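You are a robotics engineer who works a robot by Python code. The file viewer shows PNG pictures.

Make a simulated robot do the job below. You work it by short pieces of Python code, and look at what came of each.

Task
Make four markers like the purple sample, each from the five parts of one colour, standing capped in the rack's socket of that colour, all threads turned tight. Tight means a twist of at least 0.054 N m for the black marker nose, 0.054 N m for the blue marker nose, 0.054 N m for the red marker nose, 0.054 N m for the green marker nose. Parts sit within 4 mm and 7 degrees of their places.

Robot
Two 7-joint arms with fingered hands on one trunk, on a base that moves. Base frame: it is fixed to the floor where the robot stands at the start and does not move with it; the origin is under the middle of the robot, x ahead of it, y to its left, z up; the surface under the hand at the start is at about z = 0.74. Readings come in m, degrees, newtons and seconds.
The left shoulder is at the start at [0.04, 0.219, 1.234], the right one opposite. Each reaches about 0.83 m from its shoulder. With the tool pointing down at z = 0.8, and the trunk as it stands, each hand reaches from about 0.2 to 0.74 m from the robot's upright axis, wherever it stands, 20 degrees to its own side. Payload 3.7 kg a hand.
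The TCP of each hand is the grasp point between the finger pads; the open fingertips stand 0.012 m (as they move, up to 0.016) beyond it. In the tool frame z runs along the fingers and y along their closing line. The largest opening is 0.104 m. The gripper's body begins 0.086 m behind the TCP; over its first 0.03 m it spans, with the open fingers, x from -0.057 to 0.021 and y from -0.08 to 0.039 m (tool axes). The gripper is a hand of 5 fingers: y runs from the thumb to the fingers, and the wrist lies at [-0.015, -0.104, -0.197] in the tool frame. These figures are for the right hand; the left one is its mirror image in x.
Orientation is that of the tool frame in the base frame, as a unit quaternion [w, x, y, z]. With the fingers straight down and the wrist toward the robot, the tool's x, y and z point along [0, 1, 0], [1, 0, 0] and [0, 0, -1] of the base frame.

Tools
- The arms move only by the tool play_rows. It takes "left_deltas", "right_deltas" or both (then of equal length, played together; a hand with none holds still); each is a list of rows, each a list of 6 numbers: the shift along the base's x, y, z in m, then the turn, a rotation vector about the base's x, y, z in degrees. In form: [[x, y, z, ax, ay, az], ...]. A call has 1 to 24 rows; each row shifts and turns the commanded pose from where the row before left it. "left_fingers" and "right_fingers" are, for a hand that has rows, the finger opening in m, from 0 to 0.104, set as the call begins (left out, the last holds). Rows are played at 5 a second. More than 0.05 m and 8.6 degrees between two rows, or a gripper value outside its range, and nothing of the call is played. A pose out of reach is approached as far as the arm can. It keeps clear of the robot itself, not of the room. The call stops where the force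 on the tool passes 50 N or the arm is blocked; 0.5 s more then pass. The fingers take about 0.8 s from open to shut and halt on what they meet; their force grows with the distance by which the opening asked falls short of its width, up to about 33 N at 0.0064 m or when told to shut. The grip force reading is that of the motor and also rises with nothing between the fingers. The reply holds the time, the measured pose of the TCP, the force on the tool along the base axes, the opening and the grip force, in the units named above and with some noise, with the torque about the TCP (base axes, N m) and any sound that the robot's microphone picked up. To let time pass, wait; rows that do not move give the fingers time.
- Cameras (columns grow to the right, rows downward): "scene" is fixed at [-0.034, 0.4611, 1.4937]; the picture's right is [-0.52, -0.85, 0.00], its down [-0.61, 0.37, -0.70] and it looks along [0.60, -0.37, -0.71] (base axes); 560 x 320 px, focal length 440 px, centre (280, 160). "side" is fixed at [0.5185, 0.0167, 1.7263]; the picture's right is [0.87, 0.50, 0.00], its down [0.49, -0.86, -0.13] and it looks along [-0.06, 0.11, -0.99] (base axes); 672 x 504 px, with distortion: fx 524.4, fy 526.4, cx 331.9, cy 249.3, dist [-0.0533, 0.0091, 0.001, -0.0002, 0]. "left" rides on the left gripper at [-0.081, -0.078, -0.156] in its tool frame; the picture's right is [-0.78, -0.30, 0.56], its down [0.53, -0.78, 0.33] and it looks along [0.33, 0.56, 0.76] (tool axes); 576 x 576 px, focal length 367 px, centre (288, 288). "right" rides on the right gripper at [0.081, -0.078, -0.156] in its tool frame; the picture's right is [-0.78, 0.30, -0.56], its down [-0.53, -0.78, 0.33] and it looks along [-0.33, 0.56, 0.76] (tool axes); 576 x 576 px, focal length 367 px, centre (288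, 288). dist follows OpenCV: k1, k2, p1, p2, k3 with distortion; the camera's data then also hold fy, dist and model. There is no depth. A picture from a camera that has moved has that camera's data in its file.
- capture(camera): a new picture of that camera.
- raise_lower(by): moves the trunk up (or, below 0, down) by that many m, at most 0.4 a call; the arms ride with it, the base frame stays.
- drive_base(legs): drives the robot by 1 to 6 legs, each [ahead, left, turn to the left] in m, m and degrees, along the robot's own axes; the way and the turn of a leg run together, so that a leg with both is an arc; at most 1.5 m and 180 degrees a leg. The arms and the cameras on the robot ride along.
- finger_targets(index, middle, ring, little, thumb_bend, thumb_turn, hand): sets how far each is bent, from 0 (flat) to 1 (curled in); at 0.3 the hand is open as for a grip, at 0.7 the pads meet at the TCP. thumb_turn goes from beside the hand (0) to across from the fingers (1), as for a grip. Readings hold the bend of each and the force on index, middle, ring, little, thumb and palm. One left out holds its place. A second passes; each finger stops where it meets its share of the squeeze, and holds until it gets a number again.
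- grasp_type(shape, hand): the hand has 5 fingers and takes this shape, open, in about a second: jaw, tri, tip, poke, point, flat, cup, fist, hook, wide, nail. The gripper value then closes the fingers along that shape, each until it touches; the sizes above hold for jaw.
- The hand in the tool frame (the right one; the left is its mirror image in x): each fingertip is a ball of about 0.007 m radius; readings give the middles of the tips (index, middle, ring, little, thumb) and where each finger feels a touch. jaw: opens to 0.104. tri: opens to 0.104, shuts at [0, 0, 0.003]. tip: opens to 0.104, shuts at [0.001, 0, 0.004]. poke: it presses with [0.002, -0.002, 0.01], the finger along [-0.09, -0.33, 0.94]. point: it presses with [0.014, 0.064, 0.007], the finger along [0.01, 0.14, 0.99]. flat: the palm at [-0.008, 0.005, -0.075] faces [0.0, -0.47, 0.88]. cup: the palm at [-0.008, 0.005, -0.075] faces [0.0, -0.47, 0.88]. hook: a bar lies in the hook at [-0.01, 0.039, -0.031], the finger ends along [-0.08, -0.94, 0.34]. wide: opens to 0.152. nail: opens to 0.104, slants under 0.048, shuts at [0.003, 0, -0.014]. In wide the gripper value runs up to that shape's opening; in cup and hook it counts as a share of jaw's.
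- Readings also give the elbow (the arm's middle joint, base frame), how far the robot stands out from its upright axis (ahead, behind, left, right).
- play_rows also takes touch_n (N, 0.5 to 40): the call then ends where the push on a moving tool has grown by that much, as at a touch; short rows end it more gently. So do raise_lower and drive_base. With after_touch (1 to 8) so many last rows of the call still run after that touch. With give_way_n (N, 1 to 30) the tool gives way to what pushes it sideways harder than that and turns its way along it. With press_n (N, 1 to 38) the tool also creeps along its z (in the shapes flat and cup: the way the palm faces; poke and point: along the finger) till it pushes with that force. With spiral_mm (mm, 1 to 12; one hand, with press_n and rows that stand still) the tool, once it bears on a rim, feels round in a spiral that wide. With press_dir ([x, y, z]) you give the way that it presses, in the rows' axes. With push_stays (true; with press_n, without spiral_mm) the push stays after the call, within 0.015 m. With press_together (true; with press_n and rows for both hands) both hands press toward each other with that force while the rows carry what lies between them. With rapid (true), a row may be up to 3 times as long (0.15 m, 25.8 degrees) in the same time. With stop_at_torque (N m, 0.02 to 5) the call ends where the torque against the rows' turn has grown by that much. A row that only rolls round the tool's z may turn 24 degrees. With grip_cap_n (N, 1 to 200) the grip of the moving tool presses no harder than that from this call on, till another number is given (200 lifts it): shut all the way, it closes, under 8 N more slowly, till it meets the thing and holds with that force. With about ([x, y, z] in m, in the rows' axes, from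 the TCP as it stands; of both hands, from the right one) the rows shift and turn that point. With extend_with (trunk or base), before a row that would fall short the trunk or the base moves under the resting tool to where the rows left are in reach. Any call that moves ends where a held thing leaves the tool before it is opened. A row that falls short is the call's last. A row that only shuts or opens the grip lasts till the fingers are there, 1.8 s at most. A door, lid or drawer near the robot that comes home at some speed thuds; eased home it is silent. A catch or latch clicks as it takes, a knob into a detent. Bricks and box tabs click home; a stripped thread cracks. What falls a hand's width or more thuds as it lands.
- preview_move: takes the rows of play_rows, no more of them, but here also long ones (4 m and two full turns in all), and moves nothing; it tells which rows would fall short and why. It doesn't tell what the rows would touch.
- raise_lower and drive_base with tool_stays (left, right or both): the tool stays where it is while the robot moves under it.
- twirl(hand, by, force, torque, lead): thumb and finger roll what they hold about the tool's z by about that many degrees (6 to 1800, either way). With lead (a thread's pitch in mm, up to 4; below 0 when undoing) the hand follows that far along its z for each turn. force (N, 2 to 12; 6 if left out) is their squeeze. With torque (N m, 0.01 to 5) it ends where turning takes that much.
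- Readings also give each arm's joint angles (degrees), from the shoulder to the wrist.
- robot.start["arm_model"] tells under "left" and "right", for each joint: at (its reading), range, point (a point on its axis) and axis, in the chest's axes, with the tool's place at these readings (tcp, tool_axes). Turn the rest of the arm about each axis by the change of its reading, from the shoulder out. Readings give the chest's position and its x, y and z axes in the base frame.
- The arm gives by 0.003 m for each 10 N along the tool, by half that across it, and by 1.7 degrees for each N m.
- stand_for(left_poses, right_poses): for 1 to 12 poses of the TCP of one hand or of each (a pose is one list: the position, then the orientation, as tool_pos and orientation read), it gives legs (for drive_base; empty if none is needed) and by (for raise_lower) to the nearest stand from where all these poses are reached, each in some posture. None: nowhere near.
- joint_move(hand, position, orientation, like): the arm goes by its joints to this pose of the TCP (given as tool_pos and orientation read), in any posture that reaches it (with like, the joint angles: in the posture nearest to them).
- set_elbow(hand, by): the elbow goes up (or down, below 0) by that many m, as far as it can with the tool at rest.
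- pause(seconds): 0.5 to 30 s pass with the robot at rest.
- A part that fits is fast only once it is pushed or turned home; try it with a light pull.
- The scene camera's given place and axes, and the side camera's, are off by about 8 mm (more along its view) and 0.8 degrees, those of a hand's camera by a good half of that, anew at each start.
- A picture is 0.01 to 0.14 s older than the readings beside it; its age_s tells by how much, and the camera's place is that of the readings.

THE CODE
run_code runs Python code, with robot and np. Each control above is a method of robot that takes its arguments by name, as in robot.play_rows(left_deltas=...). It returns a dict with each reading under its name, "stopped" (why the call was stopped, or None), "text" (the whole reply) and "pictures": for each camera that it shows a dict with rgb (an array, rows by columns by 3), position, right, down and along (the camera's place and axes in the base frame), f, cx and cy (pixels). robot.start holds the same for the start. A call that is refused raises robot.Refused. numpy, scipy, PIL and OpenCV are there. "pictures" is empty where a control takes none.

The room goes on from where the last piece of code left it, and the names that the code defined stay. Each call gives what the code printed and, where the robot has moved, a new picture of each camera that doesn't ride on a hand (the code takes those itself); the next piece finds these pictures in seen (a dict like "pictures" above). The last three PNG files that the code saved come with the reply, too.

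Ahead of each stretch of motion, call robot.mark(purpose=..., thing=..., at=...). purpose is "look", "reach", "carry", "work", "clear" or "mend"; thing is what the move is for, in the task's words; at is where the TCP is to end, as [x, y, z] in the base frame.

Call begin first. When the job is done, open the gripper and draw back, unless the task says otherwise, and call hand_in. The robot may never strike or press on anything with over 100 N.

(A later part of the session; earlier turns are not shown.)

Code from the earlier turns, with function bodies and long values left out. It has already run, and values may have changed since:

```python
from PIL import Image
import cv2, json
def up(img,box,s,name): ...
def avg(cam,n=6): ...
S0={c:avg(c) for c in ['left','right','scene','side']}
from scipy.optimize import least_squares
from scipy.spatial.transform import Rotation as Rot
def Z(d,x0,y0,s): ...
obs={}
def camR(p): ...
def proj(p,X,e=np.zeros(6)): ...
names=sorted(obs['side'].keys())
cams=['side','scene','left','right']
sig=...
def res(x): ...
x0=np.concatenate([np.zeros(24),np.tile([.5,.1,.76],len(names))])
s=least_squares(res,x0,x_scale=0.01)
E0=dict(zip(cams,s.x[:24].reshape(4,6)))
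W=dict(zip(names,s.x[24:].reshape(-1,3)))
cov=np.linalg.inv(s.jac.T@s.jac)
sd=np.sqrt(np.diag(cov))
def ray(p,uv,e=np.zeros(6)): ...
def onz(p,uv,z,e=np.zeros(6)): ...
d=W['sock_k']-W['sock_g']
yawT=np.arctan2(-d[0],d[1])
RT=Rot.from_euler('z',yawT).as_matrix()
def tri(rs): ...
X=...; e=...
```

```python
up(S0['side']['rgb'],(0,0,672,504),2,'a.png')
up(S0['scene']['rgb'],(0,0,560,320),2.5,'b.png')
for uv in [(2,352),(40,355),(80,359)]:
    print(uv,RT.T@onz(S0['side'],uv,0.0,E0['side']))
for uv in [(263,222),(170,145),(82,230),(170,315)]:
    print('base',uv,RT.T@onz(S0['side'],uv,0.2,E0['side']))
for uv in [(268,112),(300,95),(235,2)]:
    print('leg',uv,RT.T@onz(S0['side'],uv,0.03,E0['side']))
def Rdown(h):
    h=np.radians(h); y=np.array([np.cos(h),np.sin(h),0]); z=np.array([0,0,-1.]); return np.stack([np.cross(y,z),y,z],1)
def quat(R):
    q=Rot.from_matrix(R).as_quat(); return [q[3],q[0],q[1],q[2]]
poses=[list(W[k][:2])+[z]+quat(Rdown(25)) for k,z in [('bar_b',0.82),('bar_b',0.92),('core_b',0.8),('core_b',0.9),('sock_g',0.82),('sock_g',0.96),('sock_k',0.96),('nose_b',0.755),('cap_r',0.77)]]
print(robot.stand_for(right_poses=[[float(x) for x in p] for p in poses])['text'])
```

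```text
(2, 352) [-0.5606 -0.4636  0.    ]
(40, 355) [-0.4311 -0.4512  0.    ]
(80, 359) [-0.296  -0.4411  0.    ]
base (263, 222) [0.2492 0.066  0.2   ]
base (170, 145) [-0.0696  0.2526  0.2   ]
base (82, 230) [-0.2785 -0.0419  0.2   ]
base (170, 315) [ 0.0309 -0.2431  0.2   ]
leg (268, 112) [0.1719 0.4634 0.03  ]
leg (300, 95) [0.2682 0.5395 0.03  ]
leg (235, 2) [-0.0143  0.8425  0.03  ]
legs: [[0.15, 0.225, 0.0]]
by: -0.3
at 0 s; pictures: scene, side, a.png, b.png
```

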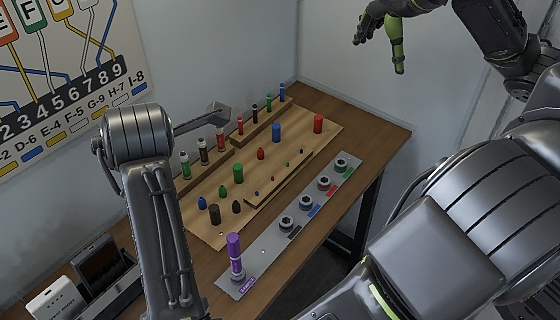

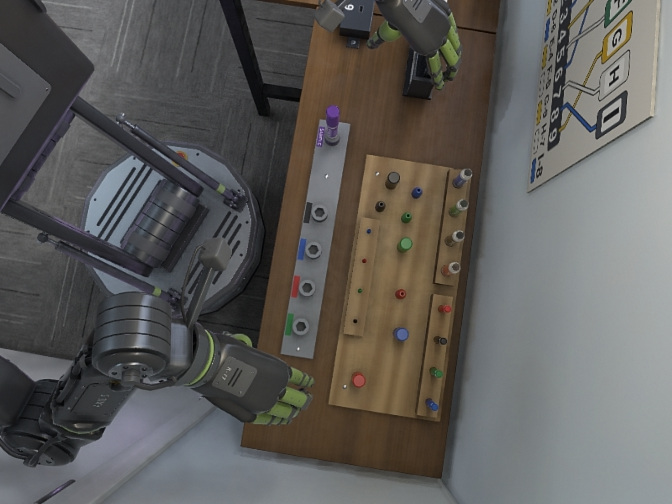

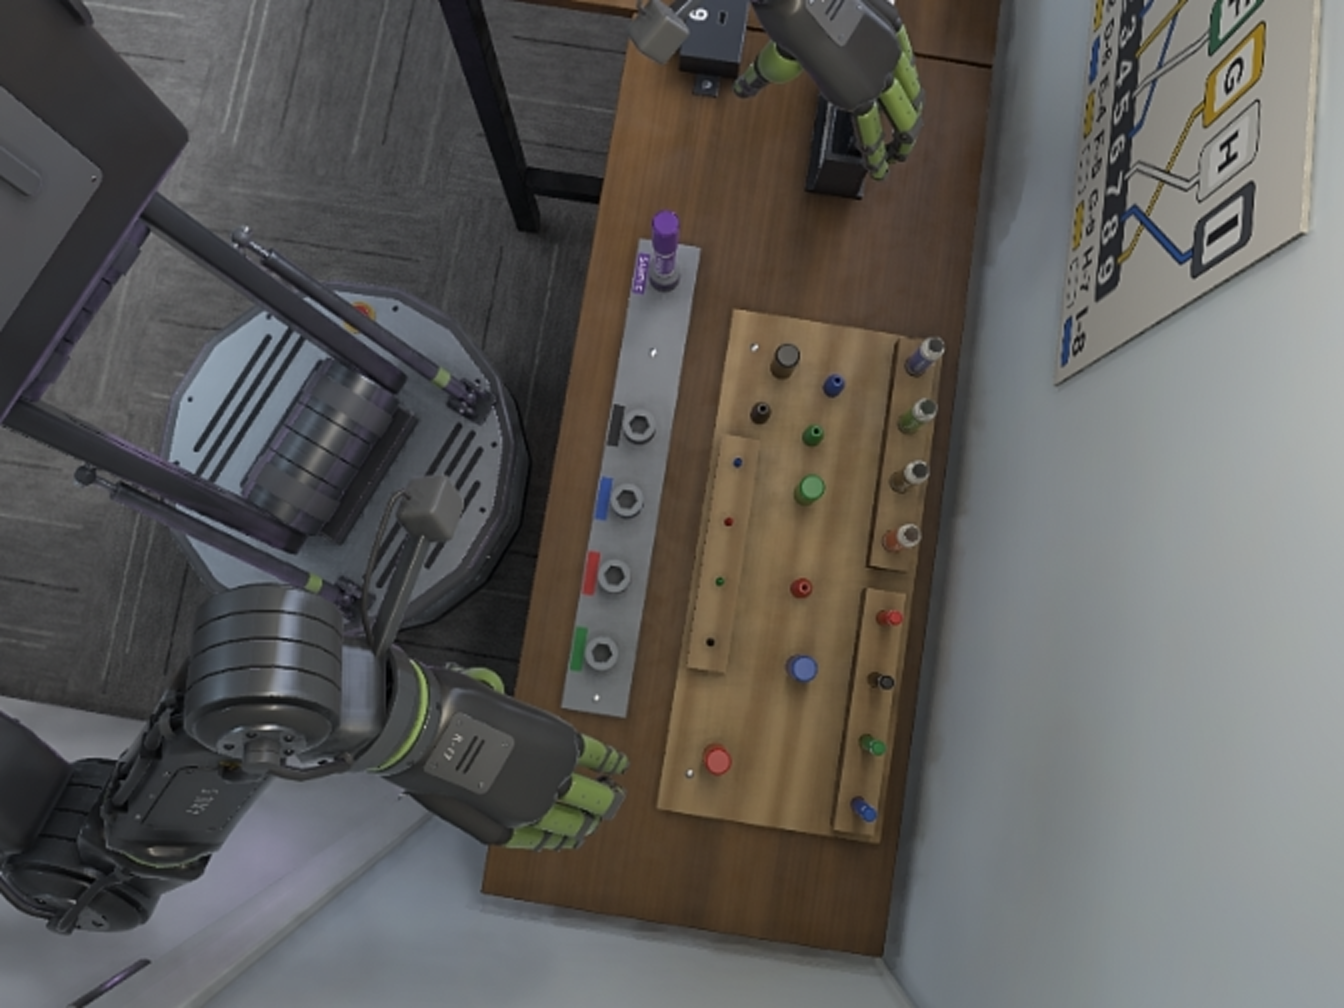

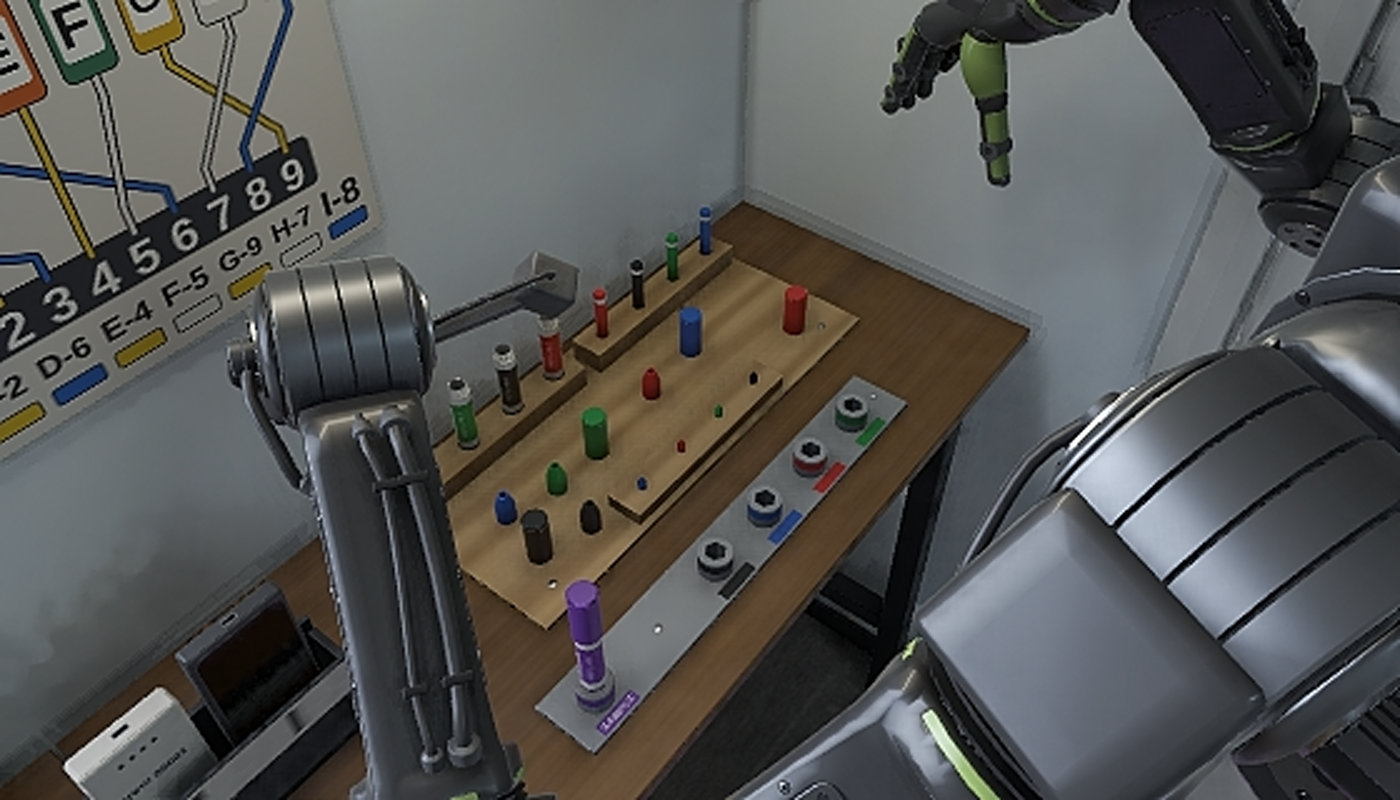

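```python
AM=robot.start['arm_model']['right']
Pj=np.array(AM['point']);Aj=np.array(AM['axis']);Aj/=np.linalg.norm(Aj,axis=1)[:,None];q0=np.array(AM['at']);rng=np.array(AM['range'])
tcp0=np.array(AM['tcp']);R0=np.array(AM['tool_axes']).T
def fk(q):
    R=np.eye(3);t=np.zeros(3);pts=[]
    for i in range(7):
        pts.append(R@Pj[i]+t)
        Ri=Rot.from_rotvec(Aj[i]*np.radians(q[i]-q0[i])).as_matrix()
        t=R@(Pj[i]-Ri@Pj[i])+t; R=R@Ri
    return R@tcp0+t,R@R0,np.array(pts)
def ik(p,R,q3,qi):
    def r(x):
        q=np.insert(x,2,q3); a,b,_=fk(q); return np.concatenate([(a-p)*100,Rot.from_matrix(b@R.T).as_rotvec()*10])
    lo=np.delete(rng[:,0],2)+2;hi=np.delete(rng[:,1],2)-2
    s=least_squares(r,np.clip(np.delete(qi,2),lo+1,hi-1),bounds=(lo,hi),max_nfev=40); return np.insert(s.x,2,q3),np.abs(s.fun).max()
def test(u0,v0,hd,dz,poses):
    Rb=Rot.from_euler('z',hd,degrees=True).as_matrix(); c=np.array([u0,v0,1.2333+dz])
    for nm,u,v,z,a in poses:
        out=[]
        for q3 in (-50,-30,-10,10):
            q,e=ik(Rb.T@(np.array([u,v,z])-c),Rb.T@Rdown(a),q3,np.array([30,20,0,90,20,-70,20.]))
            el=Rb@fk(q)[2][3]+c
            out.append('   -   ' if e>0.05 else f'v{el[1]:.2f} z{el[2]:.2f} j2={q[1]:.0f} j4={q[3]:.0f} j6={q[5]:.0f}')
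        print(nm,a,' | '.join(out))
poses=[('bar_b',.686,.107,.82,10),('core_b',.686,-.292,.80,0),('sock_k',.441,.012,.92,10),('sock_g',.441,-.198,.92,0),('sock_g',.441,-.198,.92,30),('nose_b',.615,.08,.755,10),('nib_k',.536,-.172,.765,45)]
for c in [(0.05,0.09,12,0),(0.06,0.10,12,-0.05),(0.03,0.10,22,0)]:
    print(c);test(*c,poses)
```

```text
(0.05, 0.09, 12, 0)
bar_b 10 v-0.13 z1.03 j2=14 j4=64 j6=-62 | v-0.09 z1.00 j2=5 j4=64 j6=-64 | v-0.04 z0.99 j2=-6 j4=64 j6=-64 | v0.01 z1.00 j2=-18 j4=64 j6=-61
core_b 0 v-0.34 z1.09 j2=57 j4=63 j6=-36 | v-0.33 z1.06 j2=51 j4=63 j6=-43 | v-0.30 z1.02 j2=42 j4=63 j6=-51 | v-0.25 z0.99 j2=30 j4=63 j6=-58
sock_k 10 v-0.29 z1.02 j2=43 j4=138 j6=-97 | v-0.24 z0.95 j2=27 j4=138 j6=-102 | v-0.08 z0.92 j2=-6 j4=138 j6=-100 |    -   
sock_g 0 v-0.43 z1.27 j2=99 j4=139 j6=-50 | v-0.42 z1.30 j2=105 j4=139 j6=-47 |    -    |    -   
sock_g 30 v-0.42 z1.30 j2=105 j4=131 j6=-20 | v-0.37 z1.38 j2=123 j4=131 j6=-17 |    -    |    -   
nose_b 10 v-0.17 z0.98 j2=20 j4=77 j6=-60 | v-0.13 z0.95 j2=10 j4=77 j6=-61 | v-0.07 z0.94 j2=-4 j4=77 j6=-60 | v0.00 z0.96 j2=-19 j4=77 j6=-56
nib_k 45 v-0.38 z1.10 j2=66 j4=91 j6=-28 | v-0.37 z1.07 j2=59 j4=91 j6=-37 | v-0.34 z1.01 j2=47 j4=91 j6=-50 | v-0.27 z0.96 j2=28 j4=91 j6=-67
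(0.06, 0.1, 12, -0.05)
bar_b 10 v-0.14 z0.99 j2=19 j4=75 j6=-71 | v-0.10 z0.95 j2=9 j4=75 j6=-74 | v-0.04 z0.93 j2=-5 j4=75 j6=-74 | v0.03 z0.95 j2=-19 j4=75 j6=-70
core_b 0 v-0.36 z1.07 j2=64 j4=72 j6=-41 | v-0.35 z1.04 j2=58 j4=72 j6=-48 | v-0.32 z0.99 j2=49 j4=72 j6=-56 | v-0.26 z0.95 j2=35 j4=72 j6=-65
sock_k 10    -    |    -    |    -    |    -   
sock_g 0    -    |    -    |    -    |    -   
sock_g 30 v-0.40 z1.31 j2=117 j4=135 j6=-14 |    -    |    -    |    -   
nose_b 10 v-0.19 z0.95 j2=25 j4=89 j6=-69 | v-0.14 z0.91 j2=13 j4=89 j6=-71 | v-0.06 z0.89 j2=-3 j4=89 j6=-70 | v0.02 z0.91 j2=-21 j4=89 j6=-66
nib_k 45 v-0.39 z1.09 j2=75 j4=100 j6=-28 | v-0.39 z1.06 j2=69 j4=100 j6=-36 | v-0.37 z1.01 j2=58 j4=100 j6=-49 | v-0.29 z0.93 j2=36 j4=100 j6=-69
(0.03, 0.1, 22, 0)
bar_b 10 v-0.14 z1.04 j2=29 j4=73 j6=-62 | v-0.11 z1.00 j2=21 j4=73 j6=-66 | v-0.06 z0.97 j2=8 j4=73 j6=-67 | v0.00 z0.97 j2=-5 j4=73 j6=-66
core_b 0 v-0.34 z1.13 j2=70 j4=64 j6=-28 | v-0.33 z1.10 j2=65 j4=64 j6=-34 | v-0.32 z1.06 j2=57 j4=64 j6=-42 | v-0.28 z1.02 j2=45 j4=64 j6=-52
sock_k 10    -    |    -    |    -    |    -   
sock_g 0 v-0.34 z1.38 j2=121 j4=139 j6=-39 |    -    |    -    |    -   
sock_g 30 v-0.29 z1.41 j2=131 j4=130 j6=-30 |    -    |    -    |    -   
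nose_b 10 v-0.19 z1.00 j2=34 j4=83 j6=-59 | v-0.16 z0.96 j2=24 j4=83 j6=-62 | v-0.10 z0.94 j2=10 j4=83 j6=-62 | v-0.02 z0.93 j2=-7 j4=83 j6=-60
nib_k 45 v-0.37 z1.16 j2=79 j4=91 j6=-14 | v-0.37 z1.14 j2=74 j4=91 j6=-19 | v-0.36 z1.10 j2=65 j4=91 j6=-30 | v-0.32 z1.02 j2=46 j4=91 j6=-50
at 0 s; pictures: none, as the robot has not moved
```

```python
def test(u0,v0,hd,dz,poses):
    Rb=Rot.from_euler('z',hd,degrees=True).as_matrix(); c=np.array([u0,v0,1.2333+dz])
    for nm,u,v,z,a in poses:
        out=[];qi=np.array([30,20,0,90,20,-70,20.])
        for q3 in (-40,-20,0,20,40):
            q,e=ik(Rb.T@(np.array([u,v,z])-c),Rb.T@Rdown(a),q3,qi)
            el=Rb@fk(q)[2][3]+c
            out.append('   -   ' if e>0.05 else f'v{el[1]:.2f} z{el[2]:.2f} {q[1]:.0f} {q[3]:.0f} {q[5]:.0f}')
        print(nm,a,' | '.join(out))
poses=[('bar_b',.686,.107,.82,10),('core_b',.686,-.292,.80,0),('sock_k',.441,.012,.92,10),('sock_r',.441,-.128,.92,10),('sock_g',.441,-.198,.92,0),('sock_g',.441,-.198,.92,30),('sock_g',.441,-.198,.85,0),('nib_k',.536,-.172,.765,45)]
for c in [(0.0,0.11,0,0),(0.02,0.11,0,0),(0.04,0.11,-8,0)]:
    print(c);test(*c,poses)
```

```text
(0.0, 0.11, 0, 0)
bar_b 10    -    |    -    |    -    |    -    |    -   
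core_b 0    -    |    -    |    -    |    -    |    -   
sock_k 10 v-0.23 z0.98 24 121 -93 | v-0.11 z0.93 2 121 -97 |    -    |    -    |    -   
sock_r 10 v-0.37 z1.08 57 123 -71 | v-0.32 z1.01 43 123 -81 | v-0.20 z0.94 17 123 -94 | v-0.04 z0.94 -14 123 -101 |    -   
sock_g 0 v-0.40 z1.12 68 121 -64 | v-0.37 z1.06 57 121 -73 | v-0.29 z0.97 34 121 -87 | v-0.13 z0.93 2 121 -99 | v-0.01 z0.97 -21 121 -99
sock_g 30 v-0.41 z1.14 72 112 -50 | v-0.39 z1.09 63 112 -60 | v-0.33 z1.01 43 112 -79 | v-0.19 z0.94 14 112 -102 |    -   
sock_g 0 v-0.38 z1.09 62 114 -57 | v-0.35 z1.03 50 114 -65 | v-0.26 z0.95 28 114 -76 | v-0.12 z0.92 0 114 -85 | v-0.01 z0.95 -20 114 -86
nib_k 45 v-0.30 z1.03 39 66 -50 | v-0.26 z1.00 30 66 -60 | v-0.21 z0.97 19 66 -70 | v-0.15 z0.96 6 66 -79 | v-0.10 z0.98 -4 66 -84
(0.02, 0.11, 0, 0)
bar_b 10 v-0.05 z1.07 -9 30 -47 | v-0.03 z1.07 -13 30 -48 | v-0.01 z1.07 -18 30 -47 |    -    |    -   
core_b 0 v-0.24 z1.09 25 21 -38 | v-0.23 z1.08 23 20 -41 | v-0.21 z1.08 19 20 -43 | v-0.20 z1.08 16 20 -44 | v-0.19 z1.08 13 20 -44
sock_k 10 v-0.23 z0.97 25 125 -95 | v-0.11 z0.93 1 125 -98 |    -    |    -    |    -   
sock_r 10 v-0.38 z1.09 60 127 -70 | v-0.33 z1.02 46 127 -80 | v-0.21 z0.94 18 127 -94 | v-0.04 z0.94 -14 127 -102 |    -   
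sock_g 0 v-0.41 z1.14 71 125 -63 | v-0.39 z1.08 62 125 -71 | v-0.31 z0.98 38 125 -85 | v-0.14 z0.92 3 125 -99 | v-0.01 z0.96 -21 125 -101
sock_g 30 v-0.41 z1.16 76 116 -47 | v-0.40 z1.11 68 116 -55 | v-0.35 z1.02 48 116 -75 | v-0.20 z0.94 16 116 -101 |    -   
sock_g 0 v-0.39 z1.10 65 118 -57 | v-0.36 z1.04 54 118 -63 | v-0.27 z0.96 31 118 -75 | v-0.12 z0.92 1 118 -85 | v-0.01 z0.95 -21 118 -88
nib_k 45 v-0.31 z1.03 42 72 -49 | v-0.28 z0.99 33 72 -60 | v-0.22 z0.96 20 72 -71 | v-0.15 z0.95 6 72 -81 | v-0.09 z0.97 -6 72 -86
(0.04, 0.11, -8, 0)
bar_b 10 v-0.03 z1.11 -21 14 -40 |    -    |    -    |    -    |    -   
core_b 0    -    |    -    |    -    |    -    |    -   
sock_k 10 v-0.19 z0.95 13 122 -96 | v-0.04 z0.93 -13 122 -96 |    -    |    -    |    -   
sock_r 10 v-0.35 z1.04 48 125 -76 | v-0.28 z0.97 31 125 -87 | v-0.13 z0.93 2 125 -99 |    -    |    -   
sock_g 0 v-0.39 z1.09 59 123 -70 | v-0.34 z1.02 45 123 -80 | v-0.23 z0.94 19 123 -93 | v-0.07 z0.94 -11 123 -100 |    -   
sock_g 30 v-0.40 z1.11 63 114 -57 | v-0.37 z1.05 51 114 -69 | v-0.28 z0.97 29 114 -89 | v-0.14 z0.94 1 114 -109 |    -   
sock_g 0 v-0.37 z1.05 54 116 -62 | v-0.32 z0.99 40 116 -70 | v-0.21 z0.93 16 116 -80 | v-0.07 z0.93 -11 116 -86 |    -   
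nib_k 45 v-0.30 z1.01 33 69 -54 | v-0.25 z0.98 23 69 -64 | v-0.19 z0.96 11 69 -75 | v-0.13 z0.96 -2 69 -82 | v-0.08 z0.98 -13 69 -86
at 0 s; pictures: none, as the robot has not moved
```

```python
def avg(cam,n=5):
    ps=[robot.capture(camera=cam)['pictures'][cam] for _ in range(n)]
    p=dict(ps[-1]); p['rgb']=np.mean([q['rgb'].astype(float) for q in ps],0).round().astype(np.uint8)
    for k in ['position','right','down','along']: p[k]=np.mean([q[k] for q in ps],0)
    p['sd']=np.std([q['position'] for q in ps],0)
    return p
S0['right']=avg('right');print(S0['right']['sd'])
robot.mark(purpose='reach',thing='red marker barrel',at=[0.476,0.107,1.04])
r=robot.drive_base(legs=[[0,0,22.0]])
print(r['text'])
S1={c:avg(c) for c in ['left','right']}
Image.fromarray(np.hstack([S1['left']['rgb'],S1['right']['rgb']])).save('a.png')
```

```text
[0. 0. 0.]
clock: 1.4
left_tool_pos: [0.2542, 0.5307, 0.9839]
left_orientation: [0.002, 0.559, 0.829, -0.001]
left_contact_force: [0.1, 0.0, 0.5]
left_wrist_torque: [0.01, 0.03, -0.01]
left_gripper_width: 0.1036
left_gripper_force: 0.1
left_shape: jaw
left_bend: [0.3, 0.3, 0.3, 0.3, 0.3, 0.97]
left_finger forces: [0.1, 0.0, 0.1, 0.1, 0.1, 0.1]
left_fingertips: [[-0.0061, 0.0581, 0.0039], [0.0109, 0.0591, 0.005], [0.0279, 0.0602, 0.0001], [0.0435, 0.0569, -0.0191], [0.0, -0.059, 0.0029]]
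left_joint angles: [7.1, 46.5, 14.1, 118.0, 47.1, -89.3, 11.1]
left_elbow: [-0.0899, 0.4543, 1.0248]
right_tool_pos: [0.4743, 0.1132, 1.0425]
right_orientation: [0.002, 0.56, 0.829, -0.003]
right_contact_force: [-0.2, -1.0, 0.1]
right_wrist_torque: [-0.01, 0.01, -0.01]
right_gripper_width: 0.1034
right_gripper_force: 0.0
right_shape: jaw
right_bend: [0.3, 0.3, 0.3, 0.3, 0.3, 0.97]
right_finger forces: [0.0, 0.0, 0.1, 0.1, 0.1, 0.0]
right_fingertips: [[0.006, 0.0576, 0.0025], [-0.0107, 0.0587, 0.0048], [-0.028, 0.0593, -0.0002], [-0.0433, 0.0563, -0.0193], [0.0, -0.0589, 0.0022]]
right_joint angles: [48.4, 13.2, -38.7, 115.3, 19.1, -114.9, 45.5]
right_elbow: [0.3662, -0.1539, 1.0393]
trunk travel left (down, up): [-0.471, 0.0]
robot x, y, heading: [0.002, -0.0001, 21.8]
stands out: [0.559, 0.288, 0.527, 0.346]
chest position: [0.0005, 0.0038, 1.234]
chest axes: [[0.9275, 0.3737, -0.0016], [-0.3737, 0.9275, -0.0022], [0.0007, 0.0026, 1.0]]
at 1 s; pictures: scene, side, a.png
```

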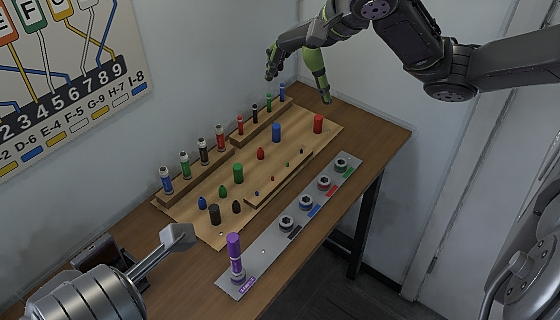

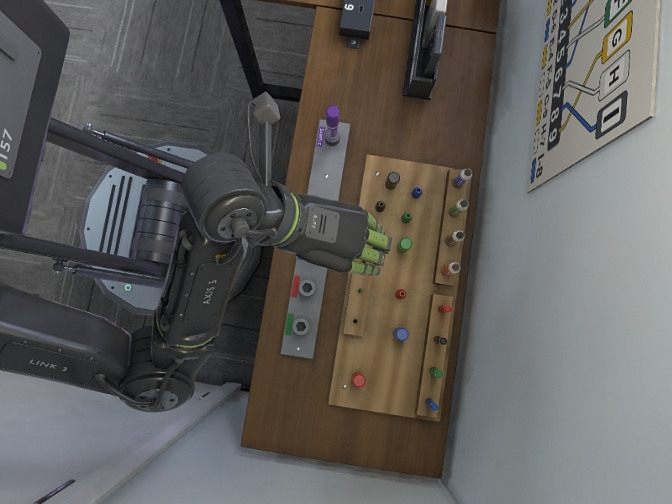

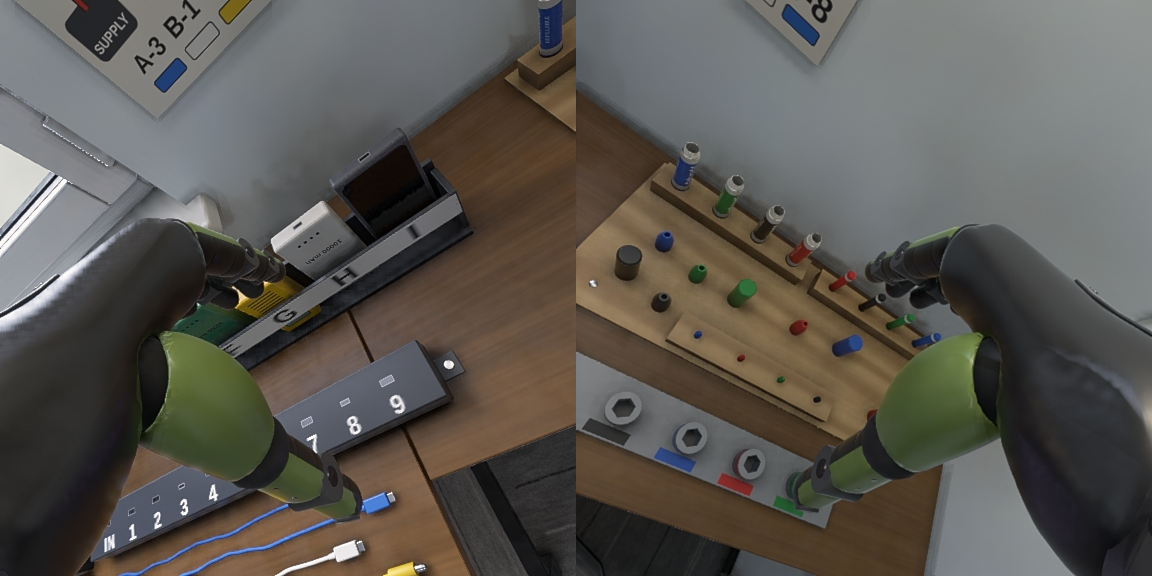

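```python
S1['scene']=avg('scene');S1['side']=avg('side');r1=r
robot.mark(purpose='reach',thing='red marker barrel',at=[0.466,0.228,1.04])
r=robot.drive_base(legs=[[0.037,0.11,0]])
print(r['stopped'],r['robot x, y, heading'])
r=robot.grasp_type(shape='tri',hand='right')
print(r['text'])
S2={c:avg(c) for c in ['right','scene','side']};r2=r
up(S2['right']['rgb'],(0,0,576,576),2,'a.png')
```

```text
None [-0.0079, 0.112, 22.0]
clock: 4.2
left_tool_pos: [0.2479, 0.6444, 0.9843]
left_orientation: [-0.001, 0.56, 0.829, -0.002]
left_contact_force: [0.8, 0.6, 0.0]
left_wrist_torque: [-0.03, -0.01, 0.01]
left_gripper_width: 0.1036
left_gripper_force: 0.1
left_shape: jaw
left_bend: [0.3, 0.3, 0.3, 0.3, 0.3, 0.97]
left_finger forces: [0.0, 0.0, 0.0, 0.0, 0.1, 0.0]
left_fingertips: [[-0.0061, 0.0581, 0.0039], [0.0109, 0.0591, 0.005], [0.0279, 0.0602, 0.0001], [0.0435, 0.0569, -0.0191], [0.0, -0.059, 0.0029]]
left_joint angles: [7.1, 46.5, 14.1, 117.9, 47.1, -89.3, 11.1]
left_elbow: [-0.096, 0.5671, 1.0231]
right_tool_pos: [0.4677, 0.229, 1.0425]
right_orientation: [0.0, 0.56, 0.829, -0.001]
right_contact_force: [0.2, -0.6, -0.5]
right_wrist_torque: [-0.03, 0.0, 0.02]
right_gripper_width: 0.1017
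right_gripper_force: 0.0
right_shape: tri
right_bend: [0.31, 0.3, 0.92, 0.91, 0.3, 0.97]
right_finger forces: [0.0, 0.1, 0.1, 0.0, 0.0, 0.0]
right_fingertips: [[0.0085, 0.0578, 0.0026], [-0.0087, 0.0592, 0.0043], [-0.025, -0.0082, -0.0499], [-0.0363, -0.0083, -0.0544], [0.0, -0.0589, 0.0022]]
right_joint angles: [48.3, 13.2, -38.7, 115.3, 19.1, -114.9, 45.6]
right_elbow: [0.3603, -0.0389, 1.0409]
trunk travel left (down, up): [-0.471, 0.0]
robot x, y, heading: [-0.0079, 0.1119, 22.0]
stands out: [0.559, 0.288, 0.526, 0.347]
chest position: [-0.0066, 0.118, 1.2333]
chest axes: [[0.9275, 0.3739, -0.002], [-0.3739, 0.9275, -0.0013], [0.0013, 0.002, 1.0]]
at 4 s; pictures: scene, side, a.png
```

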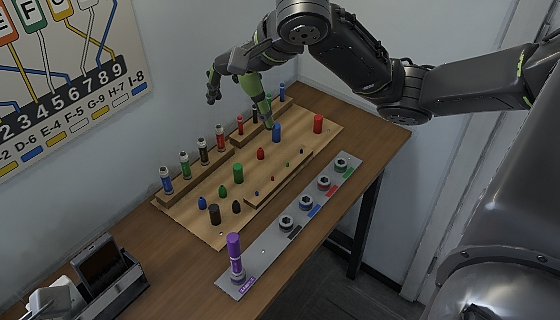

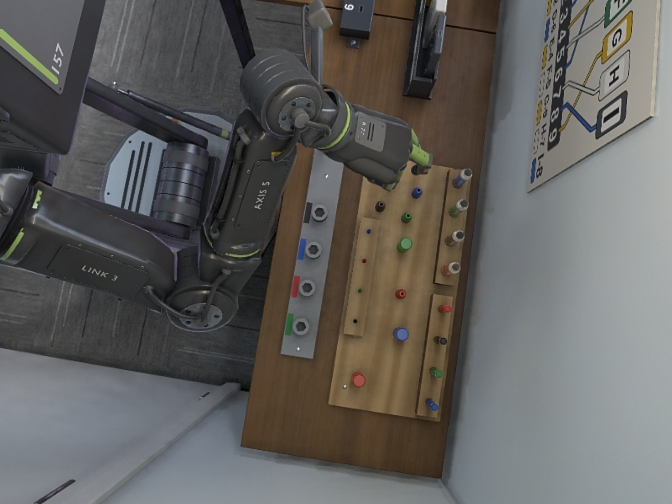

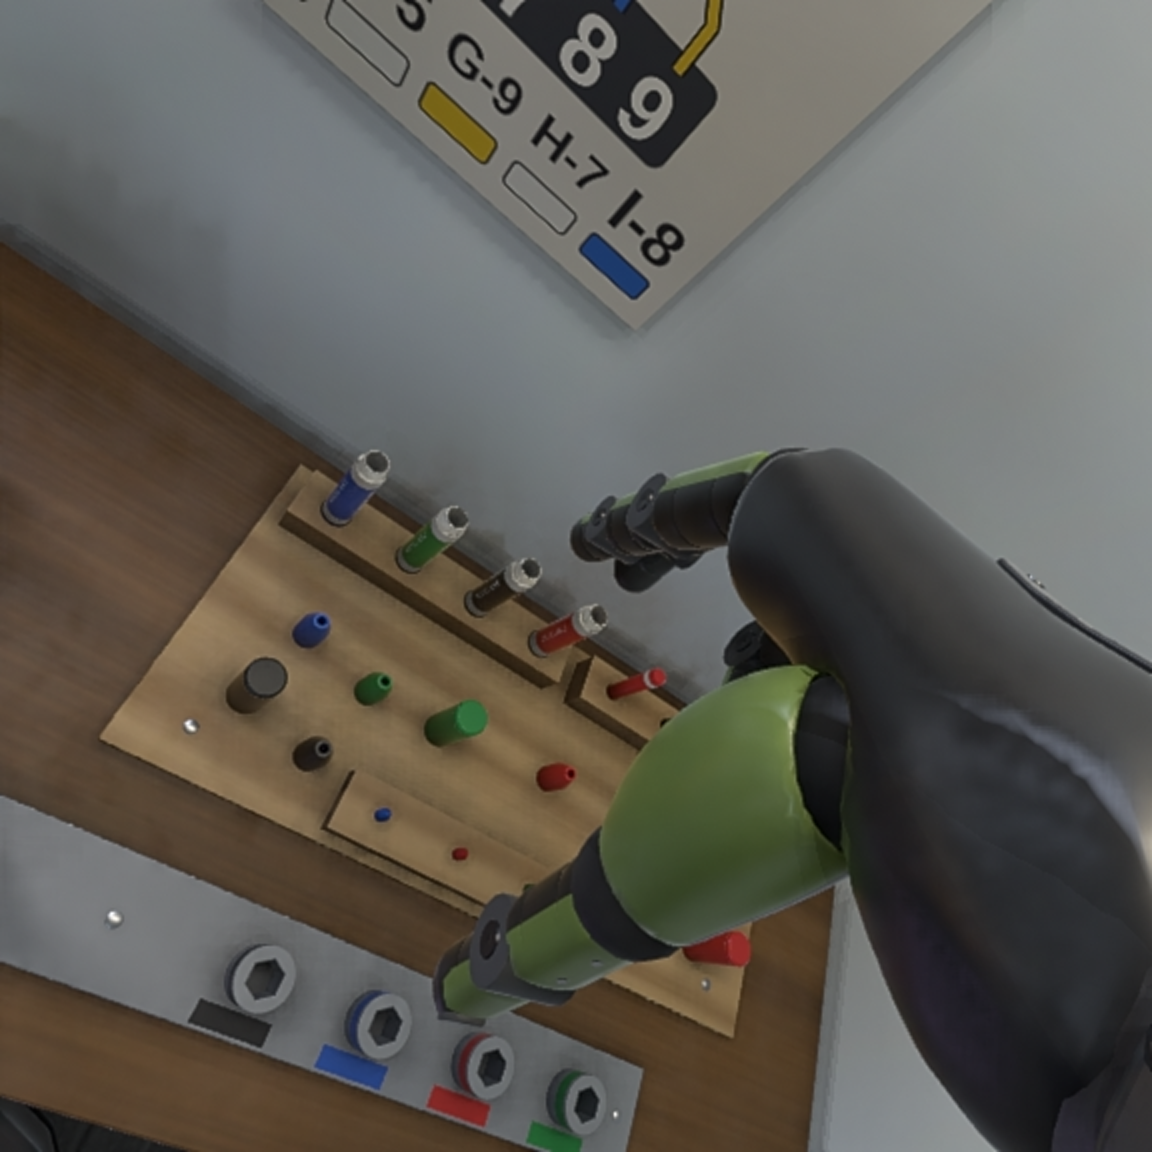

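```python
from scipy.ndimage import map_coordinates, gaussian_filter
def T2B(u,v,z): return RT@np.array([u,v,z])
def edges(p,pts,nrm,w,sign=0):
    if 'fl' not in p: p['fl']=np.stack([gaussian_filter(np.sqrt(p['rgb'][...,c].astype(float))*16,0.5) for c in range(3)],-1)
    t=np.arange(-w-0.5,w+0.51,0.1); S=pts[:,None,:]+t[None,:,None]*nrm[:,None,:]-0.5
    V=np.stack([map_coordinates(p['fl'][...,c],[S[...,1],S[...,0]],order=3,mode='nearest') for c in range(3)],-1)
    D=V[:,10:]-V[:,:-10]; tt=t[5:-5]
    G=np.linalg.norm(D,axis=2)
    if sign: G=G*(sign*D.sum(2)>0)
    i=np.argmax(G*np.exp(-0.5*(tt/(1.2*w))**2),1)
    for _ in range(6):
        j=np.clip(i,1,len(tt)-2); a=np.arange(len(i)); i=j+(G[a,j+1]>G[a,j]).astype(int)-((G[a,j-1]>G[a,j])&~(G[a,j+1]>G[a,j])).astype(int)
    g=G[np.arange(len(i)),i]; ok=(i>0)&(i<len(tt)-1)&(g>5)
    H,Wd=p['rgb'].shape[:2]; ok&=(pts[:,0]>2)&(pts[:,0]<Wd-2)&(pts[:,1]>2)&(pts[:,1]<H-2)
    return tt[i],g*ok
def circ(c,r,n=36,a0=0,a1=360,R=np.eye(3)):
    a=np.radians(np.linspace(a0,a1,n,endpoint=False)); d=np.stack([np.cos(a),np.sin(a),0*a],1)@R.T; t=np.stack([-np.sin(a),np.cos(a),0*a],1)@R.T
    return c+r*d,t
def hexa(c,r,yaw,R=np.eye(3)):
    a=yaw+np.radians(np.arange(7)*60); V=c+r*np.stack([np.cos(a),np.sin(a),0*a],1)@R.T; s=np.linspace(.2,.8,6)
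    X=np.concatenate([V[i]+s[:,None]*(V[i+1]-V[i]) for i in range(6)]); t=np.repeat(np.diff(V,axis=0),6,0); return X,t/np.linalg.norm(t,axis=1)[:,None]
def efit(p,e,model,x0,sg,ws=(3,2,1.2,1.2),sign=0,mask=None):
    x0=np.array(x0,float); sg=np.array(sg,float); x=x0.copy()
    for w in ws:
        X,t=model(x); u=proj(p,X,e); d=proj(p,X+t*1e-4,e)-u; d/=np.linalg.norm(d,axis=1)[:,None]; n=np.stack([-d[:,1],d[:,0]],1)
        o,g=edges(p,u,n,w,sign)
        if mask is not None: g=g*mask(u)
        tg=u+o[:,None]*n; wt=np.sqrt(np.clip(g/25,0,1))
        f=lambda y:np.concatenate([((proj(p,model(x0+y*sg)[0],e)-tg)*n).sum(1)*wt/0.3,y*0.7])
        s=least_squares(f,(x-x0)/sg,loss='soft_l1' if w>1.5 else 'cauchy'); x=x0+s.x*sg
    rr=((proj(p,model(x)[0],e)-tg)*n).sum(1); good=(g>0)&(abs(rr)<0.6)
    return x,dict(frac=good.mean(),rms=np.sqrt((rr[good]**2).mean()) if good.any() else 9,pts=tg[g>0],mod=proj(p,model(x)[0],e))
def show(p,infos,box,s,name=None):
    x0,y0,x1,y1=[int(b) for b in box]; x0=max(x0,0);y0=max(y0,0)
    im=cv2.resize(p['rgb'][y0:y1,x0:x1],None,fx=s,fy=s,interpolation=cv2.INTER_CUBIC)
    im=(255*(im/255.)**0.75).astype(np.uint8)
    for inf in infos:
        for u in (inf['mod'] if isinstance(inf,dict) else inf): cv2.circle(im,(int((u[0]-x0)*s),int((u[1]-y0)*s)),1,(255,255,0),-1)
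    if name: Image.fromarray(im).save(name)
    return im
RAD=dict(cap=.0115,bar=.0062,core=.0055,nose=.003,sock=.0098)
def feat(p,e,k,X,ws=(3,2,1.2,1.2)):
    kind=k.split('_')[0]
    if kind=='sock':
        x,inf=efit(p,e,lambda x:hexa(np.array([x[0],x[1],X[2]]),x[2],x[3]),[X[0],X[1],RAD[kind],yawT],[.003,.003,.0004,.05],ws,sign=1)
    else:
        x,inf=efit(p,e,lambda x:circ(np.array([x[0],x[1],X[2]]),x[2]),[X[0],X[1],RAD[kind]],[.003,.003,.0004],ws,sign=1 if kind in('bar','nose') else 0)
    inf['x']=x; inf['uv']=proj(p,np.array([x[0],x[1],X[2]]),e)[0]; return inf
FS={}
for nm,p in [('S0',S0['right']),('S1',S1['right']),('S2',S2['right'])]:
    FS[nm]={}
    for k in names:
        if k.split('_')[0] in RAD:
            u=proj(p,W[k],E0['right'])[0]
            if 5<u[0]<400 and 5<u[1]<571:
                inf=feat(p,E0['right'],k,W[k]); FS[nm][k]=inf
                print(nm,k,(inf['uv']-u).round(2),inf['x'][2:],round(inf['frac'],2),round(inf['rms'],2))
show(S1['right'],FS['S1'].values(),(20,130,380,500),3.5,'a.png');show(S2['right'],FS['S2'].values(),(100,210,400,576),3.5,'b.png');
```

```text
S0 cap_b [0.57 0.16] [0.0108] 0.83 0.22
S0 cap_r [0.4  0.28] [0.0107] 0.86 0.23
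S0 core_b [-0.07 -0.  ] [0.0068] 0.78 0.38
S0 core_g [-0.23  0.88] [0.006] 0.72 0.3
S0 core_k [0.22 0.84] [0.006] 0.75 0.3
S0 core_r [0.63 1.3 ] [0.0066] 0.64 0.31
S0 nose_r [0.39 0.14] [0.0024] 1.0 0.12
S0 sock_g [0.17 0.16] [0.0092 0.3559] 1.0 0.08
S0 sock_r [0.52 0.23] [0.0093 0.3712] 1.0 0.1
S1 bar_b [1.88 0.13] [0.0062] 1.0 0.16
S1 bar_g [1.82 0.76] [0.0061] 1.0 0.13
S1 bar_k [1.8  0.65] [0.006] 1.0 0.1
S1 bar_r [1.24 0.33] [0.006] 1.0 0.17
S1 cap_b [ 0.86 -0.01] [0.0107] 1.0 0.23
S1 cap_g [ 1.79 -0.3 ] [0.011] 0.72 0.2
S1 cap_k [ 2.22 -1.45] [0.0101] 0.83 0.24
S1 cap_r [0. 0.] [0.0115] 0.0 9
S1 core_b [0.27 0.5 ] [0.0066] 0.83 0.27
S1 core_g [0.08 0.45] [0.006] 0.81 0.3
S1 core_k [0.44 0.58] [0.0059] 0.81 0.27
S1 core_r [0.47 0.25] [0.0061] 0.75 0.31
S1 nose_b [ 1.8  -0.32] [0.0024] 1.0 0.08
S1 nose_g [ 1.99 -0.2 ] [0.0024] 1.0 0.06
S1 nose_k [ 2.06 -0.46] [0.0025] 1.0 0.11
S1 nose_r [ 1.13 -0.18] [0.002] 1.0 0.11
S1 sock_b [ 1.08 -0.52] [0.0092 0.3694] 1.0 0.09
S1 sock_g [-0.83  2.43] [0.0115 0.389 ] 0.17 0.2
S1 sock_k [ 1.57 -0.29] [0.0093 0.3542] 1.0 0.1
S1 sock_r [ 0.78 -0.95] [0.0092 0.3654] 1.0 0.09
S2 bar_b [-0.62  0.  ] [0.0061] 1.0 0.14
S2 bar_g [-0.71  0.46] [0.006] 1.0 0.19
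S2 bar_k [-0.57  0.45] [0.0058] 1.0 0.14
S2 bar_r [-0.95  0.07] [0.0058] 1.0 0.14
S2 cap_b [0. 0.] [0.0115] 0.0 9
S2 cap_g [-0.31 -0.69] [0.0103] 0.86 0.25
S2 cap_k [ 0.15 -1.05] [0.0101] 0.78 0.23
S2 cap_r [-1.35 -0.09] [0.0108] 0.83 0.28
S2 core_g [0. 0.] [0.0055] 0.0 9
S2 core_k [0. 0.] [0.0055] 0.0 9
S2 core_r [-1.53  0.87] [0.0068] 0.83 0.35
S2 nose_b [-0.72 -0.43] [0.0022] 1.0 0.07
S2 nose_g [-0.45 -0.47] [0.0021] 1.0 0.11
S2 nose_k [-0.75 -0.82] [0.0024] 1.0 0.06
S2 nose_r [-1.12 -0.29] [0.0023] 1.0 0.07
S2 sock_b [-1.8  -0.87] [0.0092 0.3703] 1.0 0.08
S2 sock_g [-1.96 -1.23] [0.009  0.3815] 1.0 0.11
S2 sock_k [-1.66 -0.52] [0.0092 0.3751] 1.0 0.09
S2 sock_r [-1.8  -1.14] [0.0091 0.3588] 1.0 0.09
at 4 s; pictures: a.png, b.png
```

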